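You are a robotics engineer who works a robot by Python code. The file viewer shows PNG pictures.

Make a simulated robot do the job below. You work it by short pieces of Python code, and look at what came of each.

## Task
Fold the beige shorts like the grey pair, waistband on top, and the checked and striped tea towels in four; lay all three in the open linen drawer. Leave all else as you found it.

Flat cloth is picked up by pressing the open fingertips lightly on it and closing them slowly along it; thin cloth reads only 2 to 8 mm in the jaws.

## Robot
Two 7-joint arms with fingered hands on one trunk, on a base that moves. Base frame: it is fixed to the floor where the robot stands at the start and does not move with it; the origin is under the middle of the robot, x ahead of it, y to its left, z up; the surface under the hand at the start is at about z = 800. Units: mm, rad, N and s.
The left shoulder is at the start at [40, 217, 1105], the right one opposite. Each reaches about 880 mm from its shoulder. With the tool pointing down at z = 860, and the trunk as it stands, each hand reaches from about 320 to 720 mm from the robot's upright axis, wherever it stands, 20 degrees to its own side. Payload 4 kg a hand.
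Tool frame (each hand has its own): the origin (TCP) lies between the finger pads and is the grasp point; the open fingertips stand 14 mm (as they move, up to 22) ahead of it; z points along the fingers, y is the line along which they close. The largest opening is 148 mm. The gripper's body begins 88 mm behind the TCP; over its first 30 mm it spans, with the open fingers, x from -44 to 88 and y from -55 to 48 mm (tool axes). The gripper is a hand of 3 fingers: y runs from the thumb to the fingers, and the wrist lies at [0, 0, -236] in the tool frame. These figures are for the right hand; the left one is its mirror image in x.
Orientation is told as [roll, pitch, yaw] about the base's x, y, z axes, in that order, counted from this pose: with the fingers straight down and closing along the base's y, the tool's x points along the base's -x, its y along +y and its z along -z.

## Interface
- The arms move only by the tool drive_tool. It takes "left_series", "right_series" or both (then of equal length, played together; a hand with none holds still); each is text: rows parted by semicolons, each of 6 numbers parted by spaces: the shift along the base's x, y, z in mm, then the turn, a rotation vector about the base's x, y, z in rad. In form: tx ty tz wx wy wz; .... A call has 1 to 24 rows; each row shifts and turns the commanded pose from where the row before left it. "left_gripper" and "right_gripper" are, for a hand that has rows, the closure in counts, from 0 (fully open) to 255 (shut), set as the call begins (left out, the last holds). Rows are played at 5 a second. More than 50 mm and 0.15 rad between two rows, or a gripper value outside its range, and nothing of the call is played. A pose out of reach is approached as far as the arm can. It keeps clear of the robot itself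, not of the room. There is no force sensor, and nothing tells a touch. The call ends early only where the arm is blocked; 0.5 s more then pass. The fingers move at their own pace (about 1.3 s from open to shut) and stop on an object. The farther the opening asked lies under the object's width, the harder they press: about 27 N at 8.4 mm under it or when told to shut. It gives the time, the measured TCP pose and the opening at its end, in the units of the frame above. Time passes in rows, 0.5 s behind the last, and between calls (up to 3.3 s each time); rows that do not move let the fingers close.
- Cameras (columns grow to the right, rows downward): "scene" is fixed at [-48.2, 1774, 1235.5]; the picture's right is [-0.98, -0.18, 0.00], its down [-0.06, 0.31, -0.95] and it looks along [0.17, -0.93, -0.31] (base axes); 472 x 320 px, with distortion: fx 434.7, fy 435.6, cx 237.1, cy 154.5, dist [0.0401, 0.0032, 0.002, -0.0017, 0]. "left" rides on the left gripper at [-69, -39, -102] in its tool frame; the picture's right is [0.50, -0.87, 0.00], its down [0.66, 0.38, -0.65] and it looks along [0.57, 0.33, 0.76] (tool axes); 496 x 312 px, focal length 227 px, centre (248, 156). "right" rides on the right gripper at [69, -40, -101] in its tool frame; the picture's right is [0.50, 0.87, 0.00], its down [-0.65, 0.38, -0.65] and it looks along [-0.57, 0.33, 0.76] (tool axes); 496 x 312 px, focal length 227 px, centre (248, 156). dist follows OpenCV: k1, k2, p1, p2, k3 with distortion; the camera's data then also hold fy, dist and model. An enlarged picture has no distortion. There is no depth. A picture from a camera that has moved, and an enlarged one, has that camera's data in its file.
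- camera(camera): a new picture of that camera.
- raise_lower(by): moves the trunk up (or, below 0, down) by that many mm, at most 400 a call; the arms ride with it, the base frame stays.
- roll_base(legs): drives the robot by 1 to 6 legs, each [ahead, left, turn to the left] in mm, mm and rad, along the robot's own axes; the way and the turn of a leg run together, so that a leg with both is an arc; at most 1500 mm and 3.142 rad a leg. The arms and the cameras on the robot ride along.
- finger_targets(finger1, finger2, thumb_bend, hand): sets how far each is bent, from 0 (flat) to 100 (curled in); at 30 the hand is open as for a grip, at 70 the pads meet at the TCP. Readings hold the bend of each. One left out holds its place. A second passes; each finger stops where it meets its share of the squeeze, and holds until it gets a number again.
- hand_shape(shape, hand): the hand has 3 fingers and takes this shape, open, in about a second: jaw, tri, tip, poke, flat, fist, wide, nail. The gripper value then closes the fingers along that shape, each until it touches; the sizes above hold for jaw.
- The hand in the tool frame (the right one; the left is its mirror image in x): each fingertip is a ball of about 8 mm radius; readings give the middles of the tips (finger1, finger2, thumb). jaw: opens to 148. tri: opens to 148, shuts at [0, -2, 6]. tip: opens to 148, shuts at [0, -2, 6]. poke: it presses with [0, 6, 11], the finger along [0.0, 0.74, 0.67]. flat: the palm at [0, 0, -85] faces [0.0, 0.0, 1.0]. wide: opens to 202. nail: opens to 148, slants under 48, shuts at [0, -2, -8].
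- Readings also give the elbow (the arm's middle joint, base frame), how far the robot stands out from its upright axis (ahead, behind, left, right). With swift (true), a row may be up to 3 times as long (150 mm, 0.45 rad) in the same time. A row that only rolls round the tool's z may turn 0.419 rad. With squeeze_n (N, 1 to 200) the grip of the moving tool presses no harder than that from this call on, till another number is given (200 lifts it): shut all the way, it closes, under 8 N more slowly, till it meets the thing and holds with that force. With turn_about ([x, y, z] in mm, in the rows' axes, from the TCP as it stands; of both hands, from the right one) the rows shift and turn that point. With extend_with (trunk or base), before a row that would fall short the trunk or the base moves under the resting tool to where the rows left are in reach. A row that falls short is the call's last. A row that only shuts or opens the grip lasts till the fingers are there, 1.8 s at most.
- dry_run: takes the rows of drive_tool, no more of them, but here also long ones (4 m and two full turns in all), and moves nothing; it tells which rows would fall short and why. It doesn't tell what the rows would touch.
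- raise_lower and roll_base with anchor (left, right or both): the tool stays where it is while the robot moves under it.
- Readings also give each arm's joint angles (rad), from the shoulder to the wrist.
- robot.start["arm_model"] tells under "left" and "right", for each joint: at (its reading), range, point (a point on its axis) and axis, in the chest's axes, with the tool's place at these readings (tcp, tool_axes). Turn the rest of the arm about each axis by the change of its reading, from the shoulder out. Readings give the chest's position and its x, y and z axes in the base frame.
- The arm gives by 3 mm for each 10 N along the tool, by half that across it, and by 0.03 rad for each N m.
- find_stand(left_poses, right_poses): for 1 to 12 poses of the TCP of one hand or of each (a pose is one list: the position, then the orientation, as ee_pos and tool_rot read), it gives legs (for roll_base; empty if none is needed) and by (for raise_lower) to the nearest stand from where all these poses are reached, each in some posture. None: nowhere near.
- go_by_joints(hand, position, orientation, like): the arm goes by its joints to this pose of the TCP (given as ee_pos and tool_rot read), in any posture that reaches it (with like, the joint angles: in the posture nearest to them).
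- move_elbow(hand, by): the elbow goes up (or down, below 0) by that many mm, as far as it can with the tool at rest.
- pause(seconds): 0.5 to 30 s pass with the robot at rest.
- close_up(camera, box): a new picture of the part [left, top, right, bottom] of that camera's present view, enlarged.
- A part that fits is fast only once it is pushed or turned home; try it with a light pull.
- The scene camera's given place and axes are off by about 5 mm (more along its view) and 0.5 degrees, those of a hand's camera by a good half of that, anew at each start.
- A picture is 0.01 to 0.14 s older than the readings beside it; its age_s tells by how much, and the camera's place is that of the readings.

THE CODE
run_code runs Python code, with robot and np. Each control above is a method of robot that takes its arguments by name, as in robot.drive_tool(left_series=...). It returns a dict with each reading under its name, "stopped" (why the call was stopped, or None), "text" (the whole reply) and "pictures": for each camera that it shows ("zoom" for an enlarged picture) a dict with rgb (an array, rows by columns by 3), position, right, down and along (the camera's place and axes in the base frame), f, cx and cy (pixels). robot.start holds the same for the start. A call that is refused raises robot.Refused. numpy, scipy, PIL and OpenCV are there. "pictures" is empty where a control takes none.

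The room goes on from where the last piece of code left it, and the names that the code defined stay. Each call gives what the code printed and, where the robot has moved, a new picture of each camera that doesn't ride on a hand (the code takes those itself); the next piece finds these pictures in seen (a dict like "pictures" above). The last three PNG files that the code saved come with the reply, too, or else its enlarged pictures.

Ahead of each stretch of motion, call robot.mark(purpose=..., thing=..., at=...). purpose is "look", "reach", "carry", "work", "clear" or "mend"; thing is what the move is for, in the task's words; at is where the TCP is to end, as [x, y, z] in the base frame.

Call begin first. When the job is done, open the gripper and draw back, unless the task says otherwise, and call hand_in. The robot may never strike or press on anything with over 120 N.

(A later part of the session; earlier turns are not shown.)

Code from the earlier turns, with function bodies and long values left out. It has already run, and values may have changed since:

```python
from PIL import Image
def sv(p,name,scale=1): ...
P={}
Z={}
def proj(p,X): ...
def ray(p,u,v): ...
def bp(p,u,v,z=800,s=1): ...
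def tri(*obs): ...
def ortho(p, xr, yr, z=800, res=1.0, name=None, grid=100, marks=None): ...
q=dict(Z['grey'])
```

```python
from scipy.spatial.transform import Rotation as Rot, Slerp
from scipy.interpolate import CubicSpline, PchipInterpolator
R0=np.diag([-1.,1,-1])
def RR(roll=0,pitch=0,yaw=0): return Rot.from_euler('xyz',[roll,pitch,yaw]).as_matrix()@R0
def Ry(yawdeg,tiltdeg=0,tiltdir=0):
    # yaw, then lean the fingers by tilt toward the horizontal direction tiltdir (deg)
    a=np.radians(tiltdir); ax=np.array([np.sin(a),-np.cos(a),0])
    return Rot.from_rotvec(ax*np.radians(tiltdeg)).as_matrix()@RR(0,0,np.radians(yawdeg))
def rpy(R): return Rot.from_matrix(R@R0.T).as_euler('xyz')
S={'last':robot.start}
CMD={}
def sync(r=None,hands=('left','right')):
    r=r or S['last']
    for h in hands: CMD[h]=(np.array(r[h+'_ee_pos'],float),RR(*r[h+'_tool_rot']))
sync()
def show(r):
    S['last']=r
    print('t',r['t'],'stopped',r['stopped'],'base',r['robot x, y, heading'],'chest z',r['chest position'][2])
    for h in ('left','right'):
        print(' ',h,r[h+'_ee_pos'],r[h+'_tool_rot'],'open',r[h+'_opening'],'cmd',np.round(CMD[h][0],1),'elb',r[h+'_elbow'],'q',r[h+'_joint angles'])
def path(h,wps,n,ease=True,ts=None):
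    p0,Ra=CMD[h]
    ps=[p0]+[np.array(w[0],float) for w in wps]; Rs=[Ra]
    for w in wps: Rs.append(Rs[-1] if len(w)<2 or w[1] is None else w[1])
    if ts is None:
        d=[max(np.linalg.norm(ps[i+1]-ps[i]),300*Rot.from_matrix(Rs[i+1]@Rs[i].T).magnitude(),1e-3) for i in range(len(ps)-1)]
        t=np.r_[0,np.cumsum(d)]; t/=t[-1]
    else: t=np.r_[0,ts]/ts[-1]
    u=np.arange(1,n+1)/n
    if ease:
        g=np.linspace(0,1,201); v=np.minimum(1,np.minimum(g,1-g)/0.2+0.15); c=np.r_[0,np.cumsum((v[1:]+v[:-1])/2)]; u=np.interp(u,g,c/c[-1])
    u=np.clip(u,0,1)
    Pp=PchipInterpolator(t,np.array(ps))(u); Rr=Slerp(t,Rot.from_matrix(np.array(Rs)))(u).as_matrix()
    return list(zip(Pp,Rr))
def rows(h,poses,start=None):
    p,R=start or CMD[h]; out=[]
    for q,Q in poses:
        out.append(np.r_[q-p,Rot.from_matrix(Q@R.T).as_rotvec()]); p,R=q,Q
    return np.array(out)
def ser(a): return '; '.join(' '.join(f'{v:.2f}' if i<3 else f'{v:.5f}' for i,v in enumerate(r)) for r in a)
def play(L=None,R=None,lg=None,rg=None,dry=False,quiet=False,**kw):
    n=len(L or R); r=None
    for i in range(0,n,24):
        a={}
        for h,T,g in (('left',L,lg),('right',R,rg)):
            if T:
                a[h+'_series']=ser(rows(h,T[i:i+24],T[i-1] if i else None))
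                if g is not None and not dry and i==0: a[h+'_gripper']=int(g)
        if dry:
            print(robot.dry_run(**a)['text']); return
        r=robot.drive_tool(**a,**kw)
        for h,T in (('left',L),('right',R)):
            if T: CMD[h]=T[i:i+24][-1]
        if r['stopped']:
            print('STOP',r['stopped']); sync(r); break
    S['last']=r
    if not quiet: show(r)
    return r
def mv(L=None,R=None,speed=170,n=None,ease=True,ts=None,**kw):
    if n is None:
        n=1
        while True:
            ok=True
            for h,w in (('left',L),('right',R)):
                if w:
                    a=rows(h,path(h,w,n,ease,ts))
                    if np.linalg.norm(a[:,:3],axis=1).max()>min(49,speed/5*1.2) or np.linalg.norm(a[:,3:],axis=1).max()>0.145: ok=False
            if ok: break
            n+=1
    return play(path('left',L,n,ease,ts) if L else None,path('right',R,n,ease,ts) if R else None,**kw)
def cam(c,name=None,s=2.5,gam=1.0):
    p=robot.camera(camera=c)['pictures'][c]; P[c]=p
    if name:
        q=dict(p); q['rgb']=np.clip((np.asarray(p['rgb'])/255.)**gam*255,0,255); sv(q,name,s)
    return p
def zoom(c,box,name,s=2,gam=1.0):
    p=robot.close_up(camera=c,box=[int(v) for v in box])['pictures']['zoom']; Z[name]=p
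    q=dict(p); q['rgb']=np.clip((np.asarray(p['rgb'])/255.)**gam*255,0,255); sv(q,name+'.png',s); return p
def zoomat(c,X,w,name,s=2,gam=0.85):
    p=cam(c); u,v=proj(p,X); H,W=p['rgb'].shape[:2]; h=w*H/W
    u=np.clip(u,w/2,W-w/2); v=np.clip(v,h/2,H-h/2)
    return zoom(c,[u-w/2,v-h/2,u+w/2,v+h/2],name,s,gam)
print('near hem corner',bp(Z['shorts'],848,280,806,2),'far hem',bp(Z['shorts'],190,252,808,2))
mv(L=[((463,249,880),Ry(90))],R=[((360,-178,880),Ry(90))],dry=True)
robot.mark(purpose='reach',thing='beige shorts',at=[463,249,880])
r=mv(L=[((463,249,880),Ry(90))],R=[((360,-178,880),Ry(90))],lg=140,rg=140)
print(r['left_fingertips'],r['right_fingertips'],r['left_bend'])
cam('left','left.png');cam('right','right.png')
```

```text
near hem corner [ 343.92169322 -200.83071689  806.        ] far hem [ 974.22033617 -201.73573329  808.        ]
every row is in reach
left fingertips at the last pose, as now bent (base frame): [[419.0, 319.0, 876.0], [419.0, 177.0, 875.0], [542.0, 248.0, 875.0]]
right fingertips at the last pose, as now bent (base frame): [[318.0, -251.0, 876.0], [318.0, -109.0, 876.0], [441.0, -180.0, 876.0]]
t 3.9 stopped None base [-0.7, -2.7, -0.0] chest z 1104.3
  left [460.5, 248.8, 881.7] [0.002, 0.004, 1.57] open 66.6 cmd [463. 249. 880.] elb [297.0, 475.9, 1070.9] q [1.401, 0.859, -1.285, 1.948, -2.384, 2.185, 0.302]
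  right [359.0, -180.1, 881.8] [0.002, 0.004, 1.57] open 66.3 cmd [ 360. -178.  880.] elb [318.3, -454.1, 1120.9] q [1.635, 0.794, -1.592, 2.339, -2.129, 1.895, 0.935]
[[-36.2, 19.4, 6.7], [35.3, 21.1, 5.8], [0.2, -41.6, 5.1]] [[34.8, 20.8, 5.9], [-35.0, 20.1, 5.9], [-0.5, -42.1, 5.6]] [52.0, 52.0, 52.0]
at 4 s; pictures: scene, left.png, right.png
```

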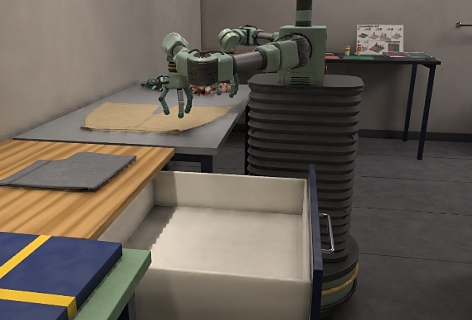

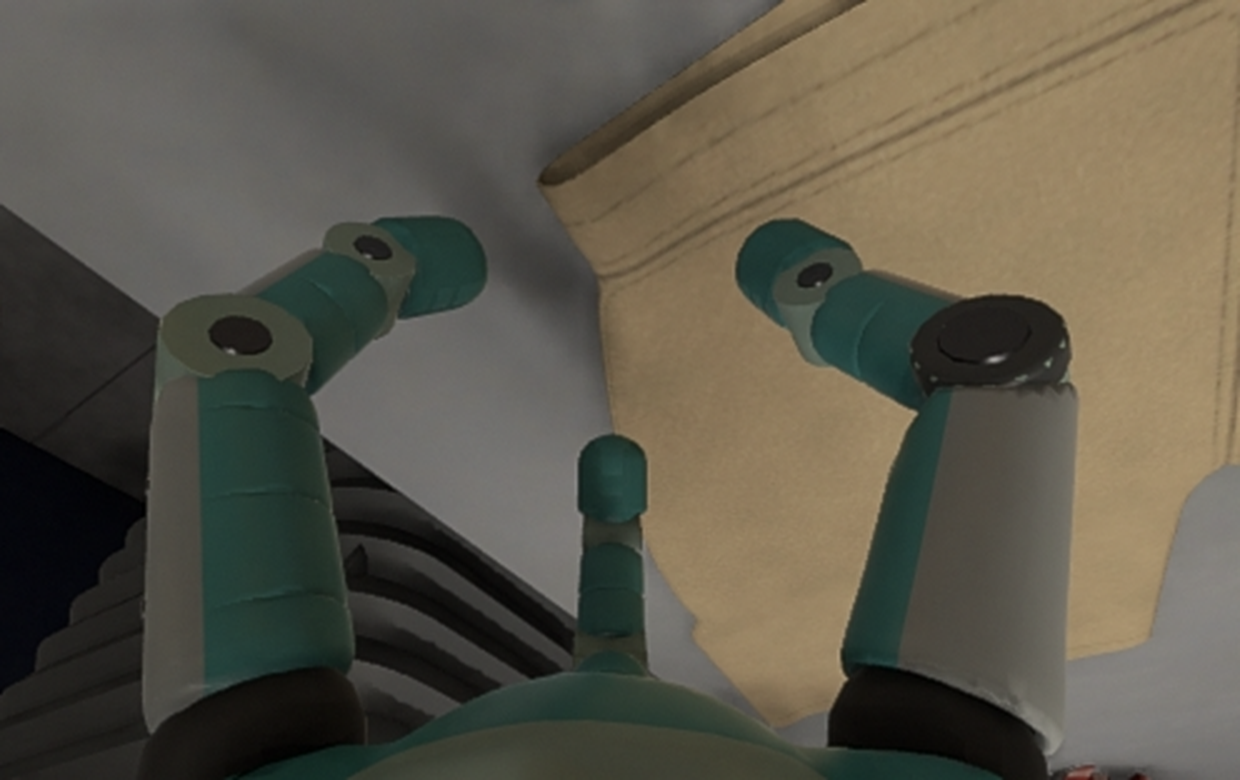

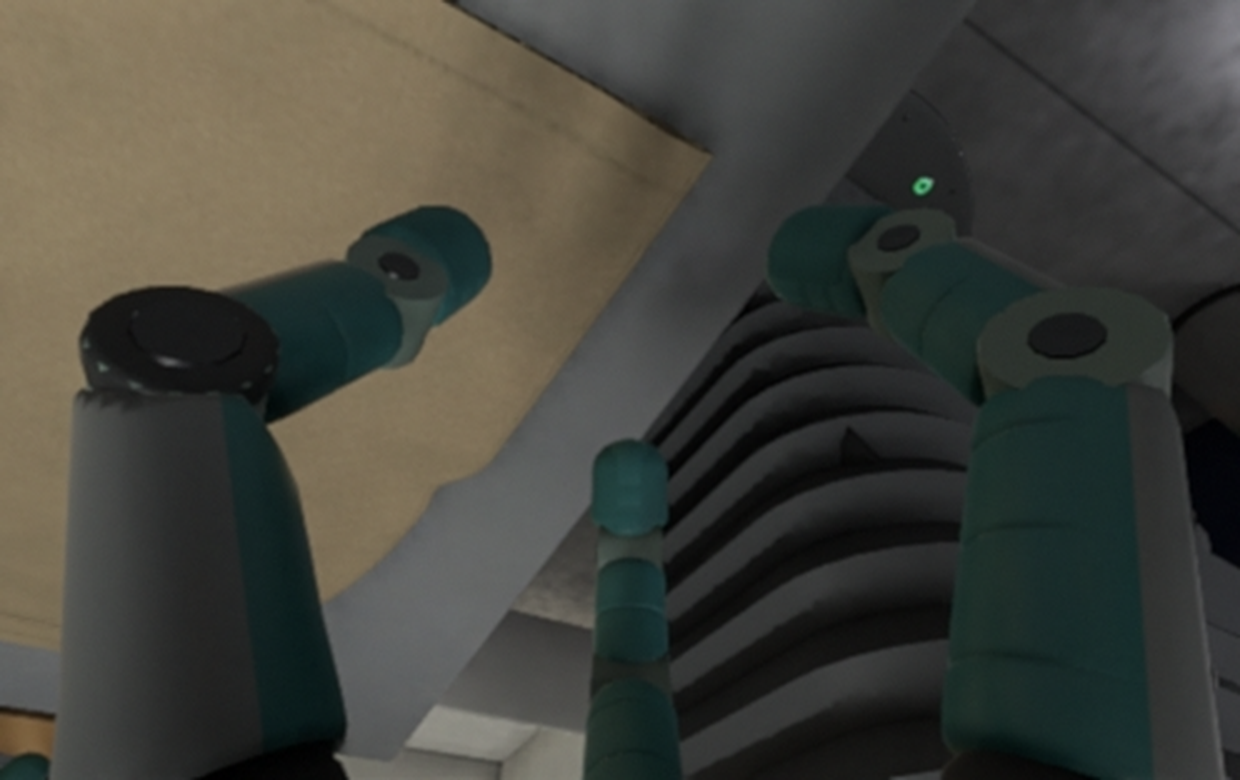

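```python
L0=robot.start['pictures'].get('left')
print(bp(P['left'],540,180,808,2.5),bp(P['left'],600,278,808,2.5),bp(P['right'],712,155,806,2.5))
print('hem corner',tri((P['right'],712,155,2.5),(P['left'],777,728,2.5),(Z['shorts'],848,280,2)))
print('table corner',tri((P['right'],386,760,2.5),(Z['d2'],620,281,2),(Z['shorts'],768,493,2)))
print('waist corner',tri((P['left'],540,180,2.5),(Z['shorts'],574,408,2)))
def tips(h,op,pose=None):
    p,R=pose or CMD[h]; r=op/2+8
    return [p+R@np.array(v) for v in ([r*.866,r*.5,6],[-r*.866,r*.5,6],[0,-r,6])]
_=ortho(P['left'],(250,750),(-250,400),z=806,res=0.7,name='o1.png',grid=50,marks=tips('left',66))
_=ortho(P['right'],(250,750),(-350,300),z=805,res=0.7,name='o2.png',grid=50,marks=tips('right',66))
zoom('scene',[130,85,250,145],'s',gam=0.8)
```

```text
[445.25306148 272.83757582 808.        ] [443.56454375 234.43866766 808.        ] [ 342.82323661 -211.47960251  806.        ]
hem corner (array([ 345.88466061, -212.19554963,  805.51114599]), [3.1, 3.0, 1.9])
table corner (array([277.09396579, 410.26036526, 797.97129395]), [1.8, 2.9, 1.9])
waist corner (array([446.560768  , 273.68674281, 809.97833245]), [0.7, 0.7])
at 4 s; pictures: o1.png, o2.png, s.png
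```

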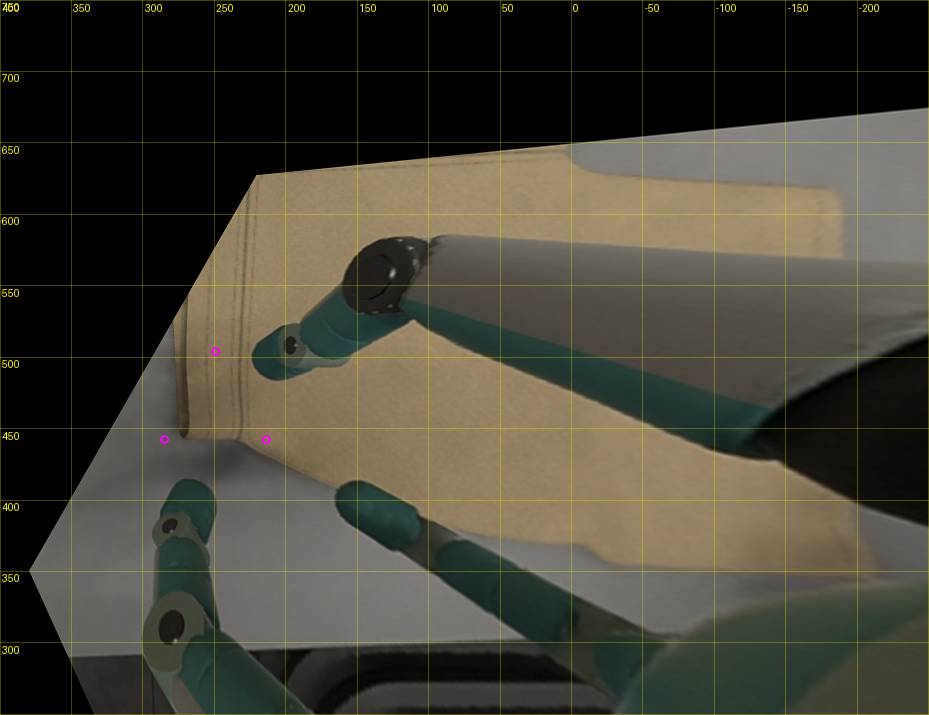

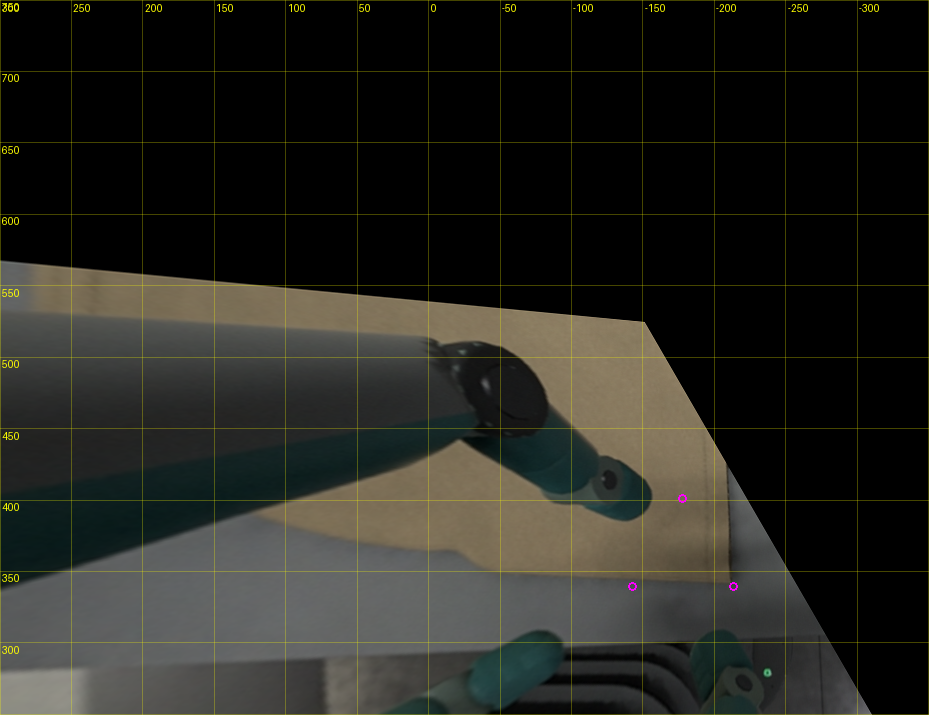

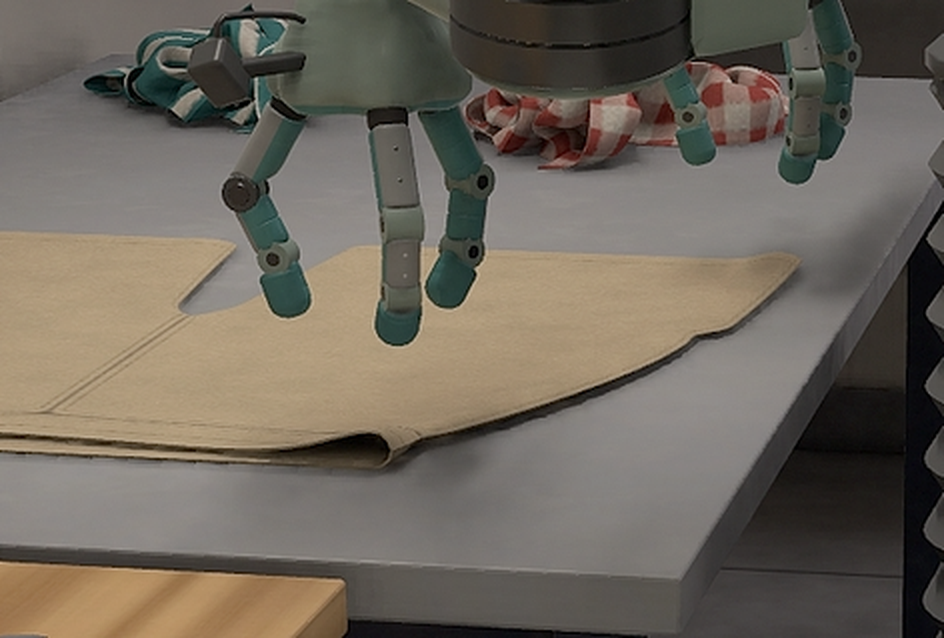

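```python
robot.mark(purpose='reach',thing='beige shorts',at=[461,238,812])
r=mv(L=[((461,238,830),None),((461,238,810),None)],R=[((362,-171,830),None),((362,-171,810),None)],speed=90)
print(r['left_fingertips'],r['right_fingertips'],r['left_bend'])
cam('left','left.png',2);cam('right','right.png',2)
zoom('scene',[150,90,240,145],'s',gam=0.8)
```

```text
t 5.1 stopped None base [-0.7, -2.7, -0.0] chest z 1104.7
  left [457.3, 239.3, 815.6] [-0.007, 0.005, 1.571] open 67.3 cmd [461. 238. 810.] elb [294.1, 468.4, 1029.1] q [1.251, 0.838, -1.299, 1.944, -2.452, 2.053, 0.379]
  right [361.4, -171.0, 815.2] [-0.007, 0.001, 1.569] open 66.3 cmd [ 362. -171.  810.] elb [324.4, -444.6, 1079.6] q [1.489, 0.764, -1.674, 2.309, -2.297, 1.805, 0.991]
[[-36.2, 19.4, 6.7], [35.6, 21.3, 4.6], [0.2, -41.6, 5.1]] [[34.8, 20.8, 5.9], [-35.0, 20.1, 5.9], [0.5, -40.7, 4.7]] [52.0, 52.0, 52.0]
at 5 s; pictures: scene, left.png, right.png, s.png
```

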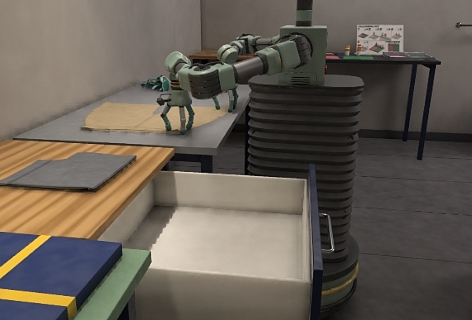

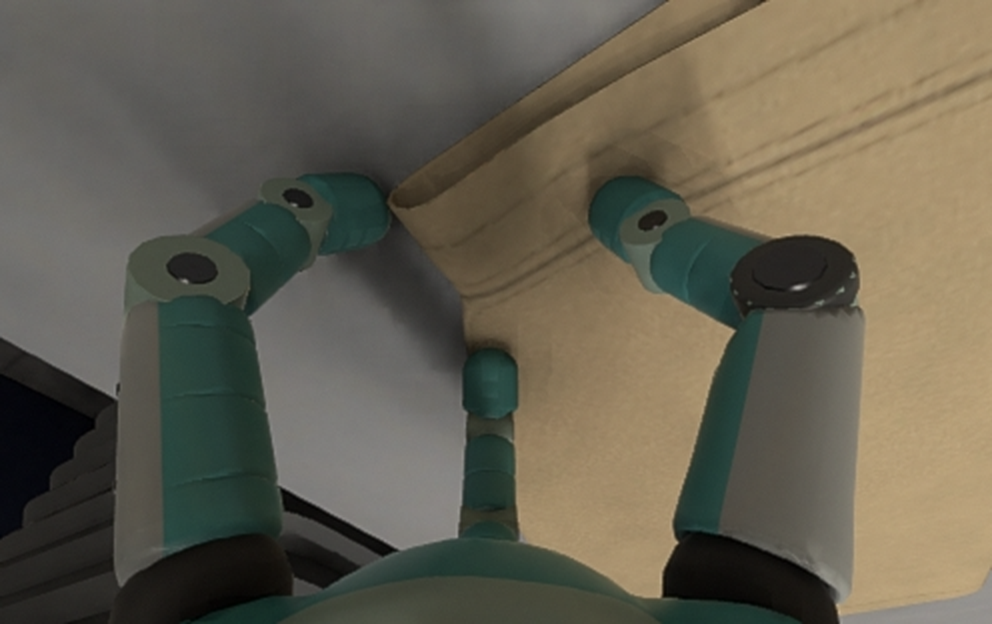

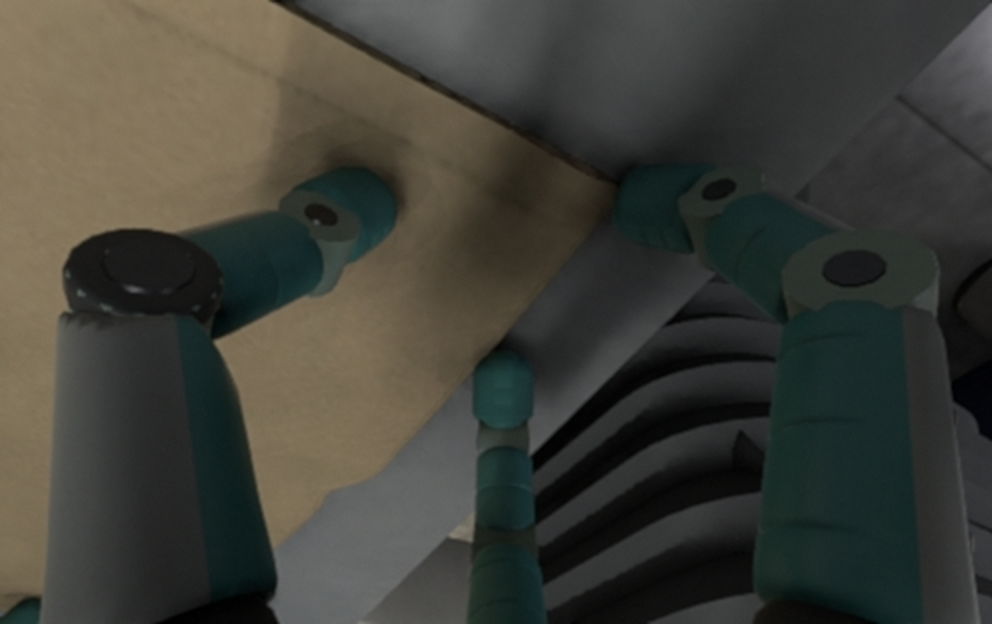

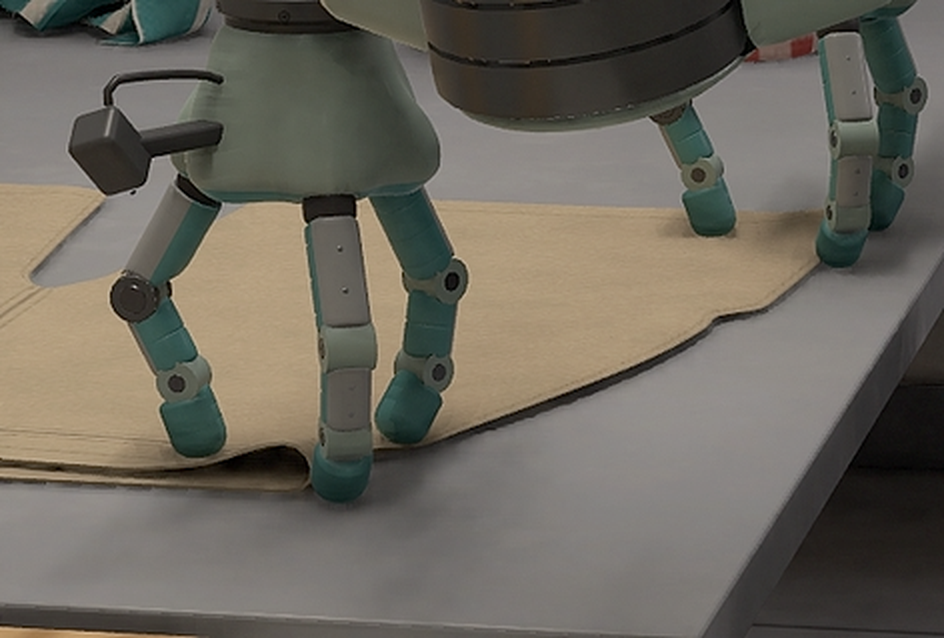

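```python
Z6='0 0 0 0 0 0'
def grip(lg=None,rg=None,n=1,**kw):
    a={}
    if lg is not None: a['left_series']='; '.join([Z6]*n); a['left_gripper']=lg
    if rg is not None: a['right_series']='; '.join([Z6]*n); a['right_gripper']=rg
    r=robot.drive_tool(**a,**kw); show(r); return r
r=grip(255,255,squeeze_n=7)
print(r['left_fingertips'],r['right_fingertips'],r['left_bend'],r['right_bend'])
cam('left','left.png',2);cam('right','right.png',2)
zoom('scene',[150,90,240,145],'s',gam=0.8)
```

```text
t 5.9 stopped None base [-0.7, -2.7, -0.0] chest z 1104.0
  left [460.2, 237.5, 815.4] [-0.011, 0.009, 1.571] open 58.4 cmd [461. 238. 810.] elb [294.1, 468.4, 1029.1] q [1.251, 0.836, -1.295, 1.944, -2.452, 2.049, 0.379]
  right [364.0, -170.9, 814.4] [-0.009, 0.001, 1.571] open 57.4 cmd [ 362. -171.  810.] elb [320.7, -447.4, 1076.8] q [1.489, 0.763, -1.674, 2.307, -2.299, 1.805, 0.99]
[[-27.7, 16.0, 5.7], [33.7, 18.3, 4.8], [-0.1, -36.5, 6.6]] [[30.7, 18.1, 6.4], [-29.1, 17.5, 6.3], [0.1, -36.9, 5.4]] [57.0, 54.0, 54.0] [55.0, 56.0, 54.0]
at 7 s; pictures: scene, left.png, right.png, s.png
```

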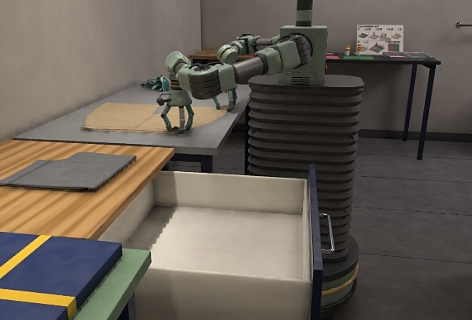

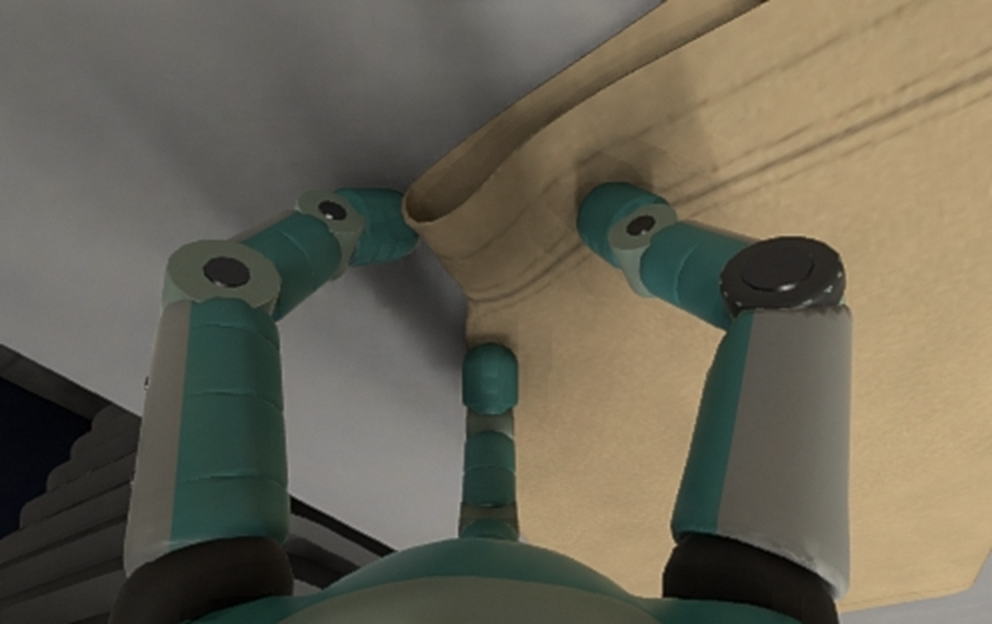

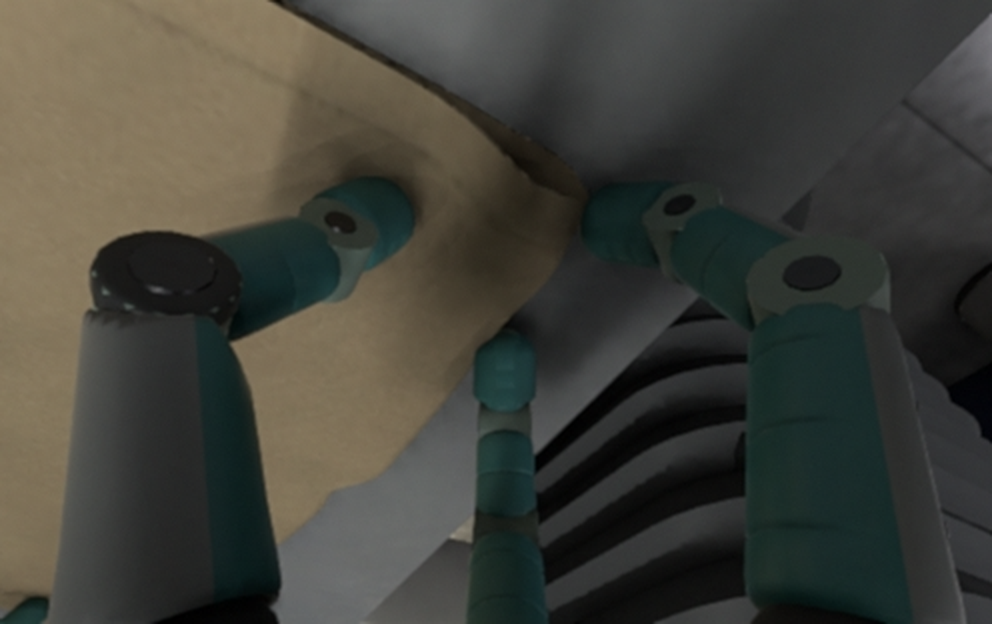

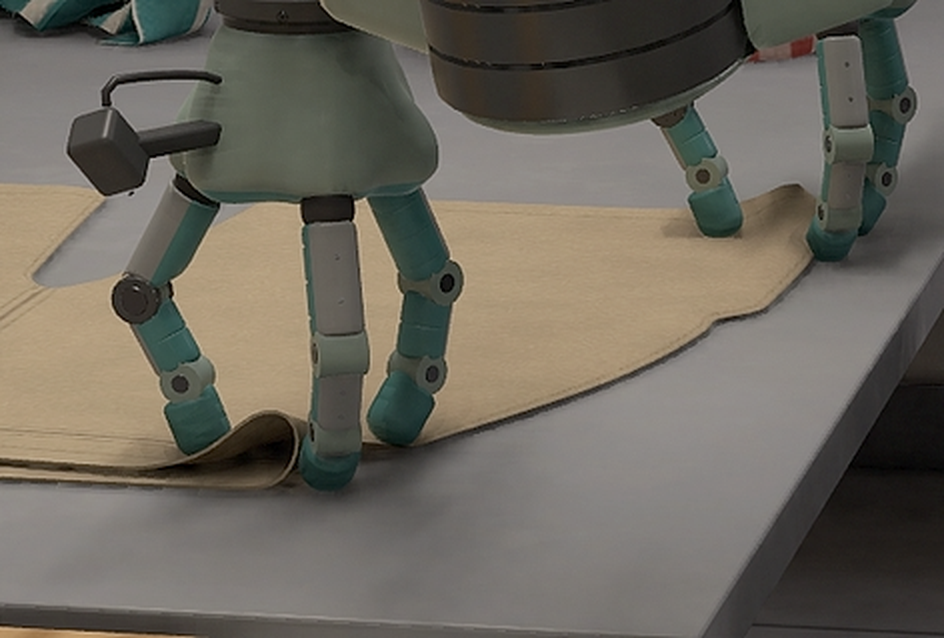

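```python
r=grip(255,255,squeeze_n=200)
print(r['left_fingertips'],r['right_fingertips'],r['left_bend'],r['right_bend'])
cam('left','left.png',2);cam('right','right.png',2)
zoom('scene',[150,90,240,145],'s',gam=0.8)
```

```text
t 10.7 stopped None base [-0.7, -2.7, -0.0] chest z 1105.1
  left [458.8, 239.0, 811.5] [-0.001, 0.0, 1.569] open 7.6 cmd [461. 238. 810.] elb [295.3, 468.8, 1029.2] q [1.248, 0.834, -1.304, 1.941, -2.456, 2.053, 0.377]
  right [362.6, -170.8, 814.2] [-0.001, 0.0, 1.572] open 16.0 cmd [ 362. -171.  810.] elb [320.7, -447.4, 1076.8] q [1.489, 0.763, -1.672, 2.306, -2.29, 1.805, 0.986]
[[26.6, -15.1, -16.6], [-4.0, 5.2, -7.1], [0.7, -10.6, -1.3]] [[6.8, -3.7, 5.6], [-6.3, -5.7, 6.2], [-0.1, -20.7, 1.9]] [88.0, 77.0, 66.0] [71.0, 71.0, 60.0]
at 11 s; pictures: scene, left.png, right.png, s.png
```

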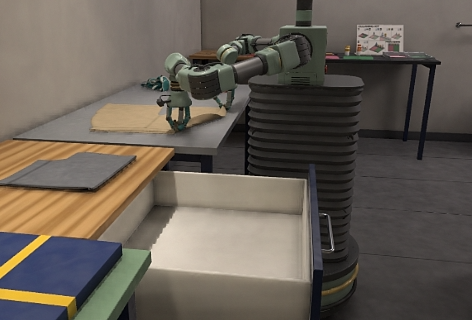

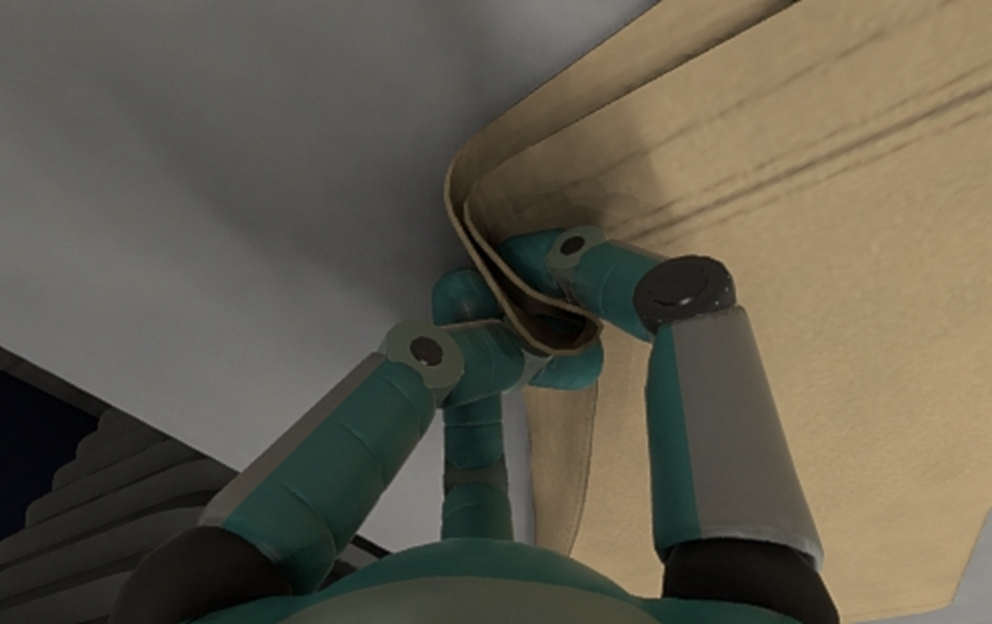

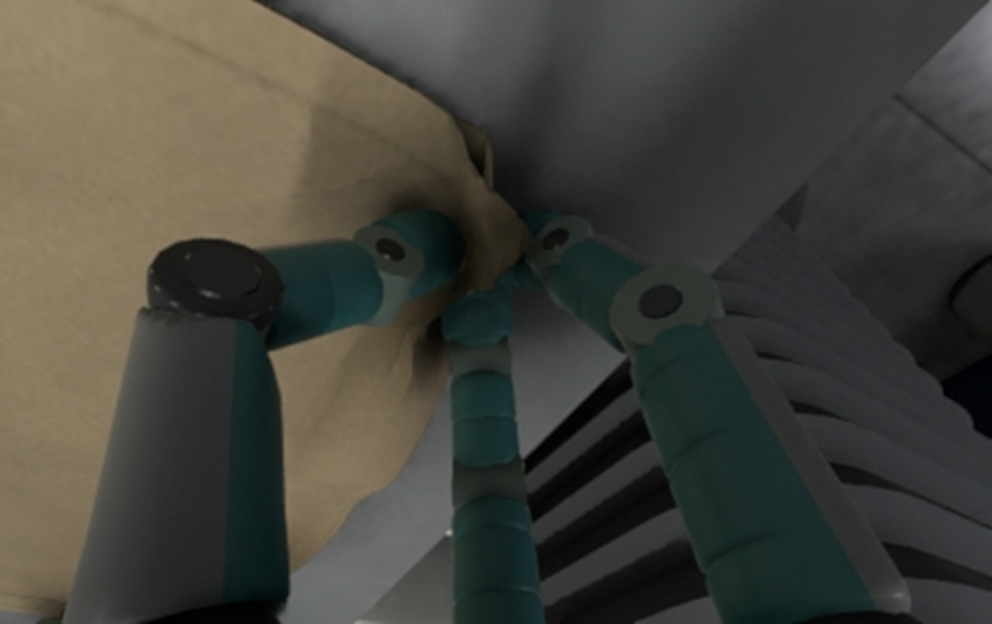

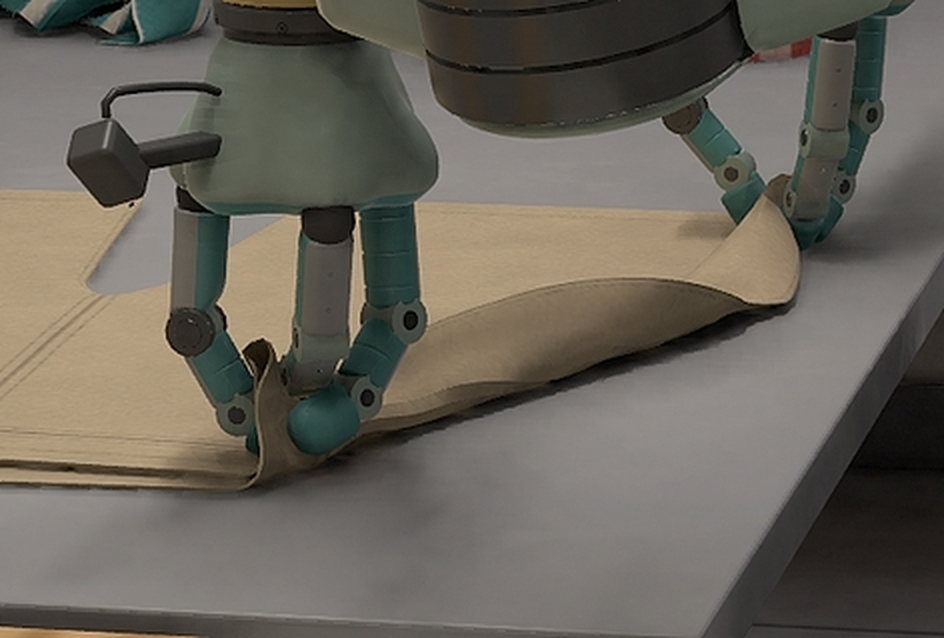

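```python
robot.mark(purpose='work',thing='beige shorts',at=[431,238,868])
r=mv(L=[((455,238,845),None),((431,238,868),None)],R=[((356,-171,845),None),((332,-171,868),None)],speed=80)
print(r['left_fingertips'],r['right_fingertips'],r['left_bend'],r['right_bend'])
cam('left','left.png',2);cam('right','right.png',2)
zoom('scene',[70,70,250,150],'s',gam=0.8)
```

```text
t 12.5 stopped None base [-0.7, -2.7, -0.0] chest z 1103.4
  left [427.9, 236.8, 868.9] [-0.003, 0.0, 1.571] open 0.0 cmd [431. 238. 868.] elb [291.0, 478.6, 1058.0] q [1.356, 0.878, -1.278, 2.084, -2.393, 2.173, 0.419]
  right [332.3, -170.7, 869.8] [0.002, 0.001, 1.572] open 14.7 cmd [ 332. -171.  868.] elb [321.7, -450.5, 1105.0] q [1.59, 0.773, -1.581, 2.431, -2.173, 1.902, 1.045]
[[26.6, -15.1, -16.6], [-16.5, 0.9, -9.8], [0.7, -0.3, 0.1]] [[7.5, -2.6, 6.6], [-7.4, -6.3, 5.6], [-0.1, -20.7, 1.9]] [88.0, 82.0, 74.0] [71.0, 71.0, 60.0]
at 13 s; pictures: scene, left.png, right.png, s.png
```

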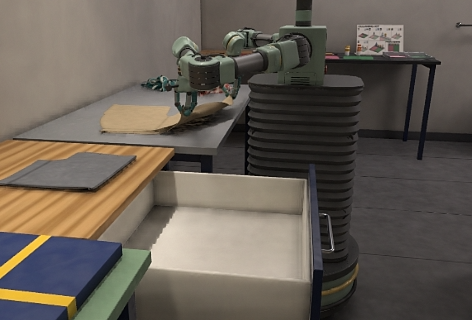

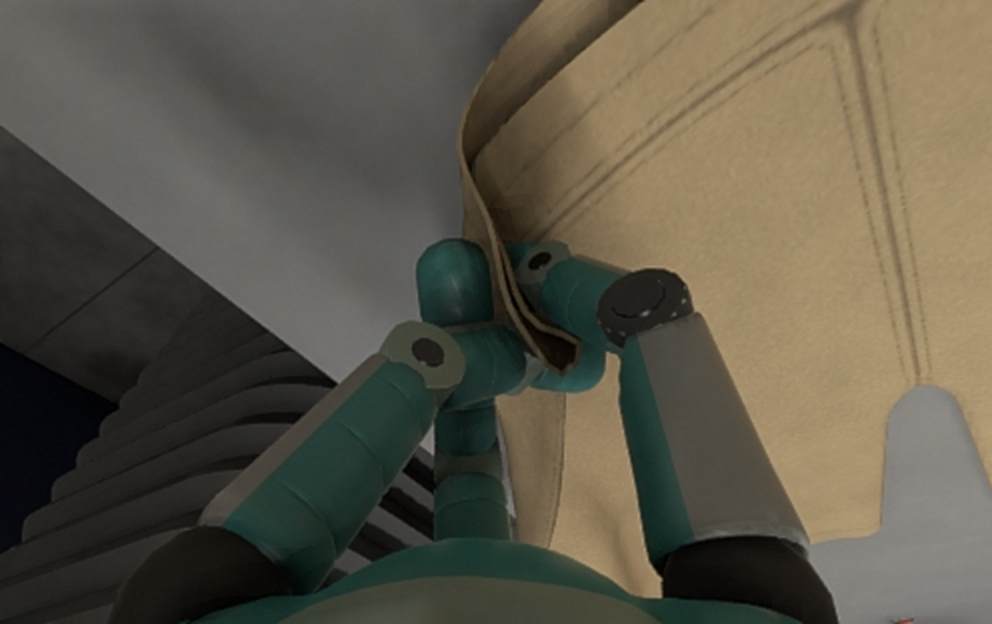

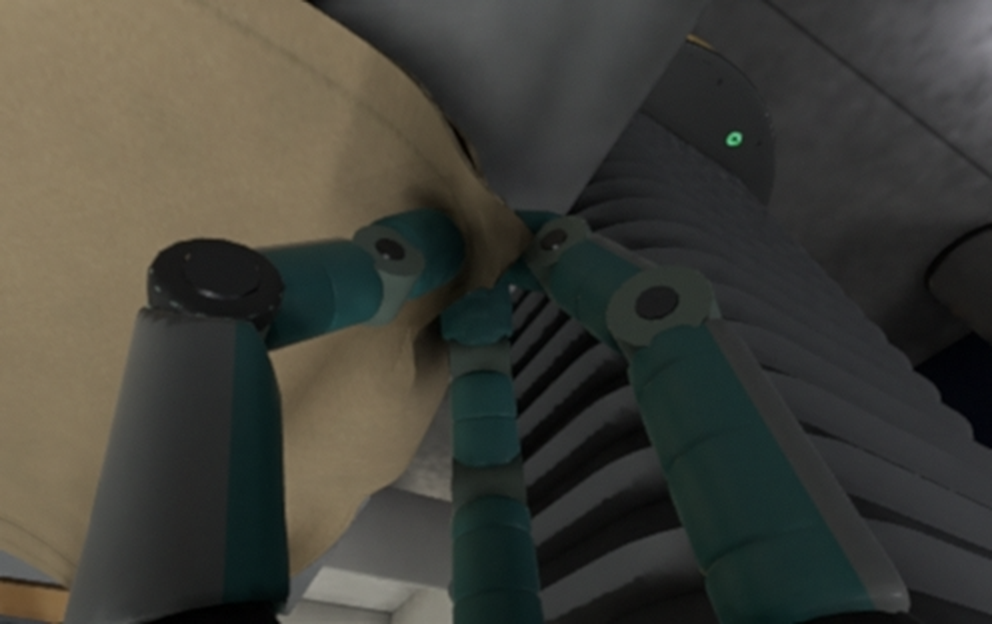

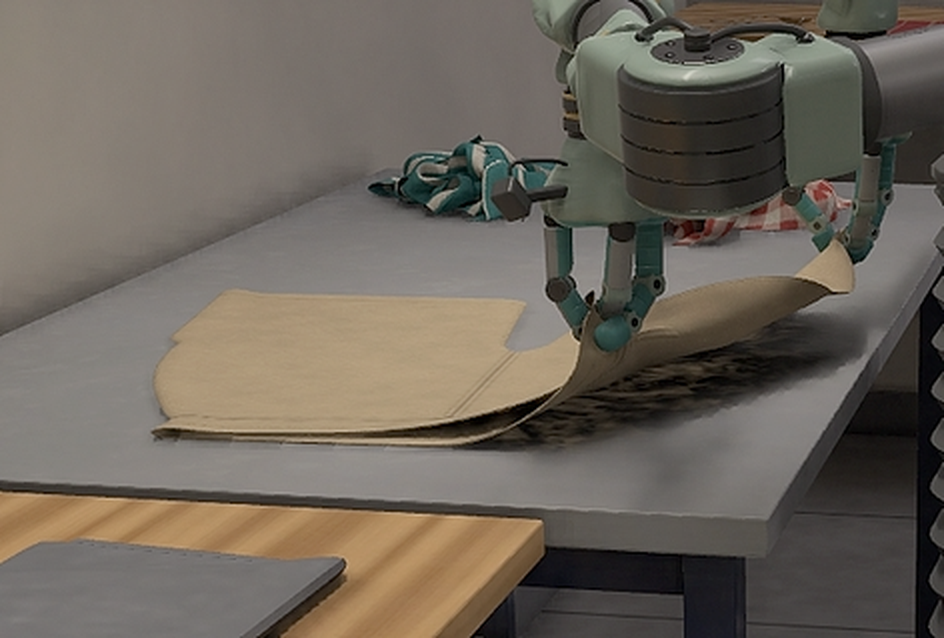

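```python
_=ortho(Z['s'],(250,1000),(-350,400),z=804,res=1,name='o1.png',grid=50)
_=ortho(P['left'],(250,750),(-250,400),z=804,res=0.7,name='o2.png',grid=50)
print(bp(P['left'],850,15,806,2),bp(P['left'],920,385,804,2))
```

```text
[550.04633653 233.10899129 806.        ] [574.35229095  17.35706032 804.        ]
at 13 s; pictures: o1.png, o2.png
```

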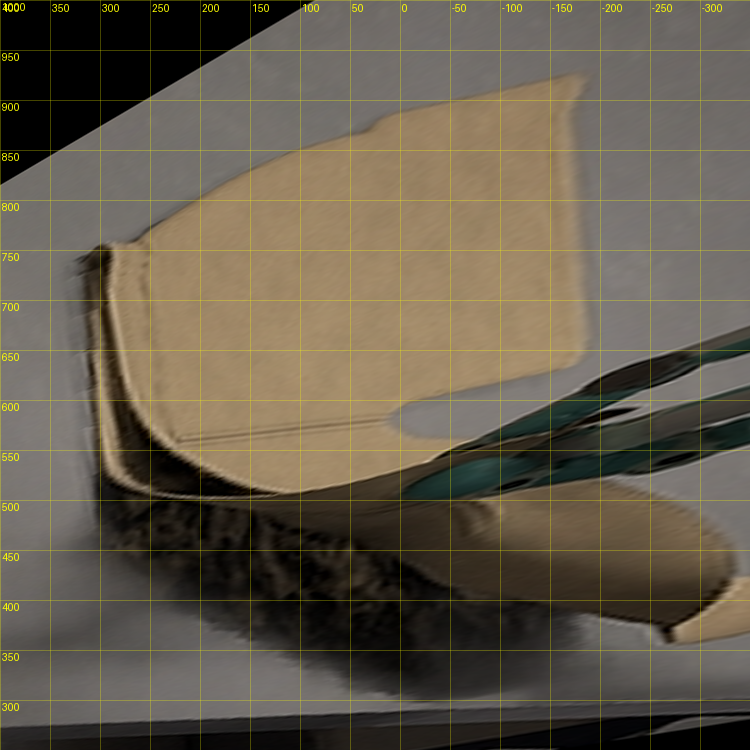

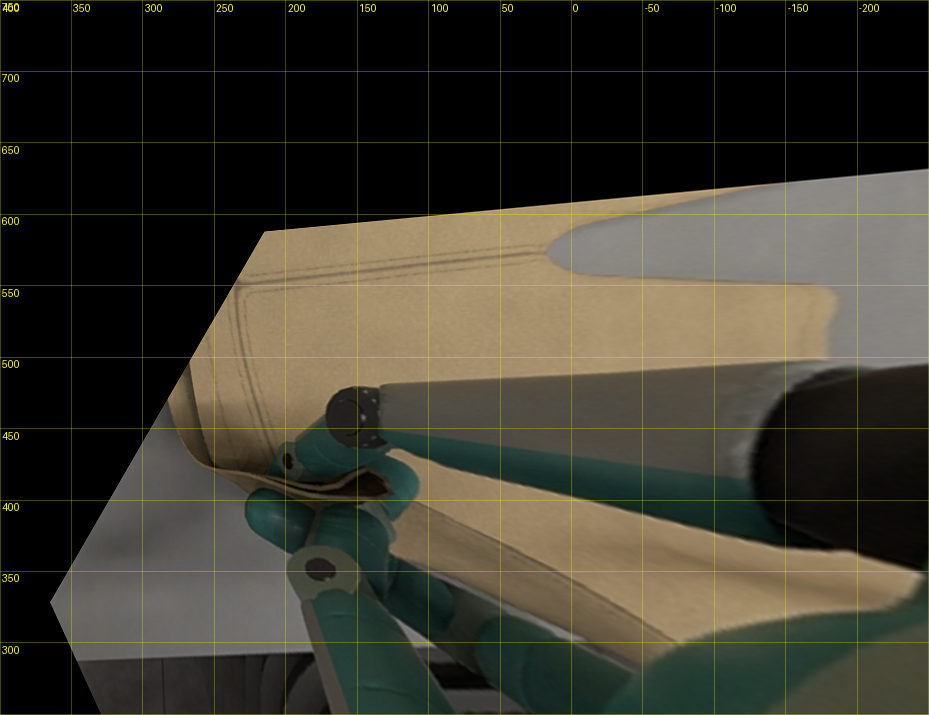

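```python
def roll(legs,**kw):
    r=robot.roll_base(legs=legs,**kw); sync(r); show(r); return r
robot.mark(purpose='work',thing='beige shorts',at=[274,213,868])
r=roll([[-176,11,-0.10]])
print(r['left_bend'],r['right_bend'])
cam('left','left.png',2);cam('right','right.png',2)
zoom('scene',[100,70,300,160],'s',gam=0.8)
_=ortho(Z['s'],(100,850),(-350,400),z=804,res=1,name='o1.png',grid=50)
```

```text
t 15.0 stopped None base [-183.3, 22.8, -0.111] chest z 1104.7
  left [270.8, 212.1, 869.4] [-0.001, 0.001, 1.465] open 0.0 cmd [270.8 212.1 869.4] elb [155.6, 466.8, 1059.3] q [1.358, 0.878, -1.278, 2.084, -2.391, 2.175, 0.419]
  right [130.8, -184.4, 870.9] [0.0, 0.001, 1.467] open 14.7 cmd [ 130.8 -184.4  870.9] elb [92.8, -460.5, 1111.5] q [1.59, 0.773, -1.581, 2.431, -2.173, 1.902, 1.045]
[89.0, 83.0, 80.0] [71.0, 71.0, 60.0]
at 15 s; pictures: scene, right.png, s.png, o1.png
```

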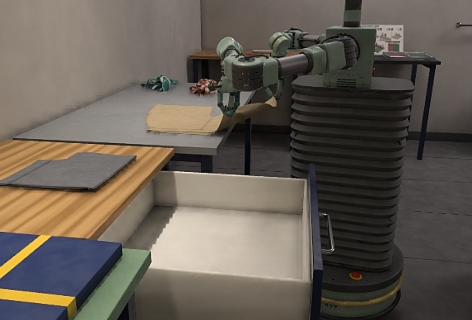

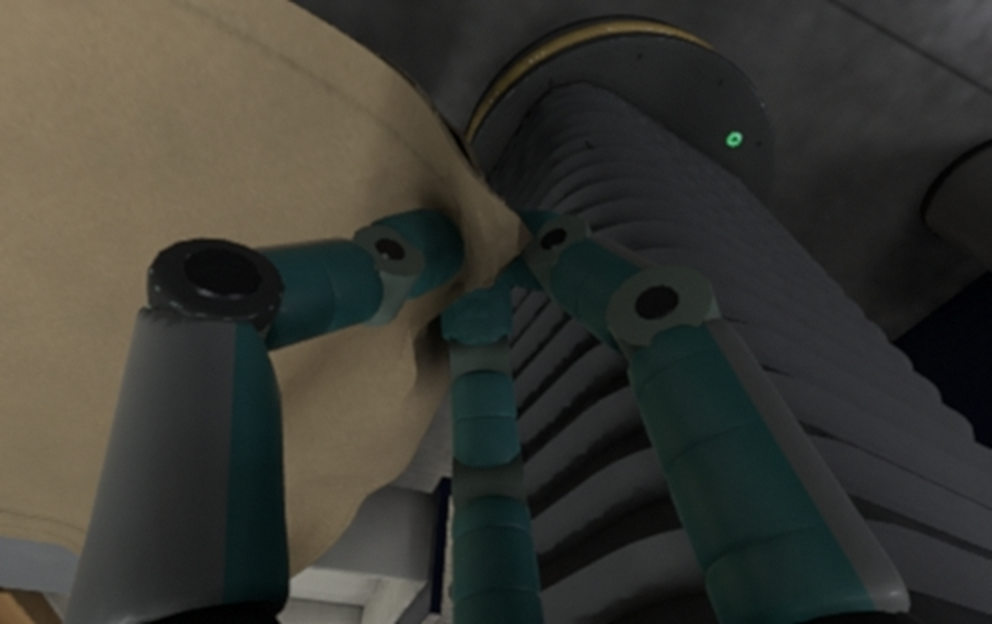

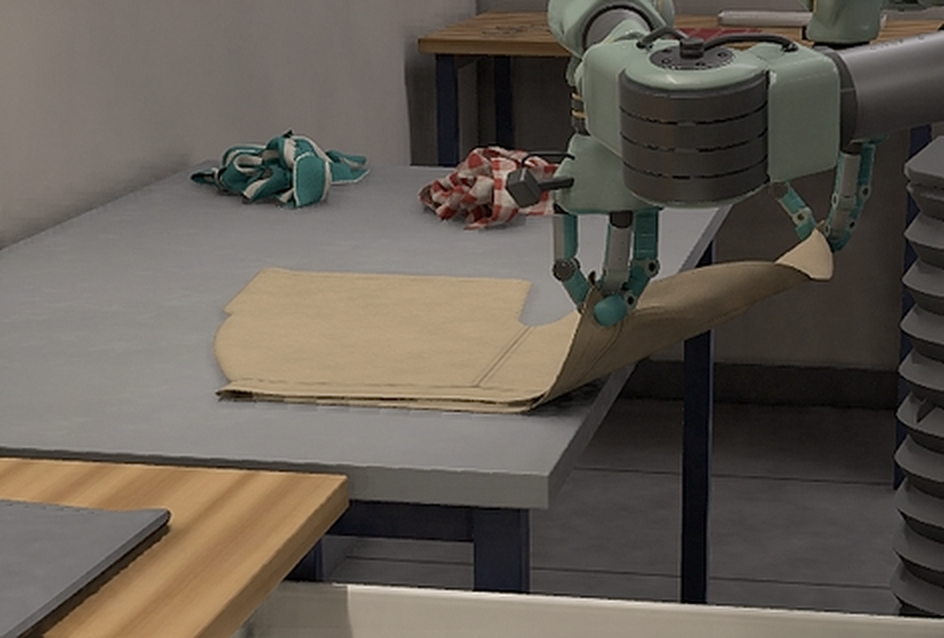

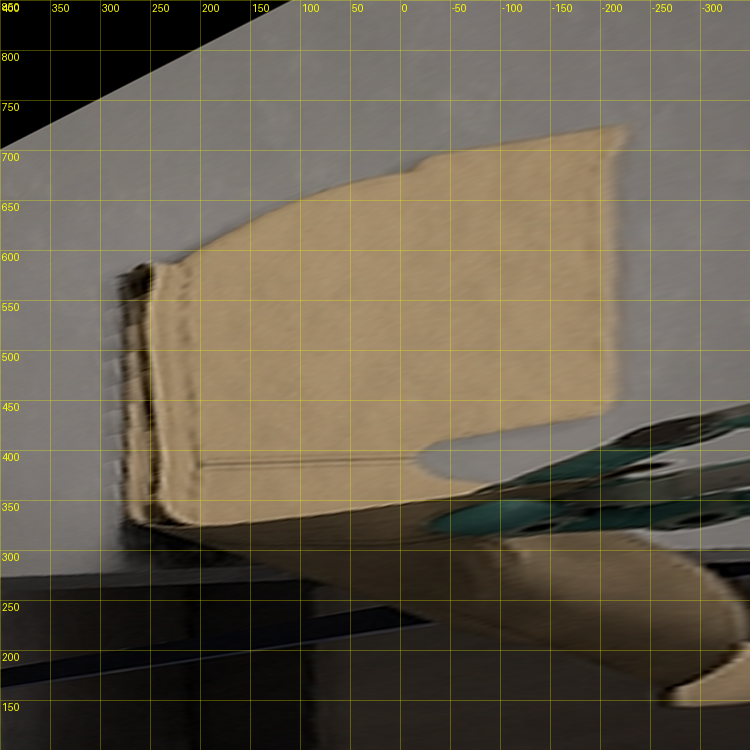

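```python
robot.mark(purpose='work',thing='beige shorts',at=[490,207,908])
# pre-turn the pair so that the ride with the turn back ends square
r=mv(L=[((280,208,892),None),((300,205,915),None)],R=[((180,-184,965),None),((272,-184,1042),None)],speed=150)
print(r['left_bend'],r['right_bend'])
zoom('scene',[100,40,300,160],'s0',gam=0.8)
cam('left','left.png',2)
```

```text
t 17.4 stopped None base [-183.2, 22.8, -0.111] chest z 1105.3
  left [299.1, 203.6, 914.4] [0.002, 0.0, 1.463] open 0.0 cmd [300. 205. 915.] elb [175.6, 447.0, 1092.5] q [1.492, 0.822, -1.297, 1.955, -2.346, 2.244, 0.323]
  right [273.2, -184.3, 1040.1] [0.007, 0.003, 1.467] open 14.6 cmd [ 272. -184. 1042.] elb [110.4, -407.7, 1230.2] q [1.97, 0.593, -1.595, 1.735, -1.939, 2.122, 0.431]
[89.0, 83.0, 80.0] [71.0, 71.0, 60.0]
at 18 s; pictures: scene, s0.png, left.png
```

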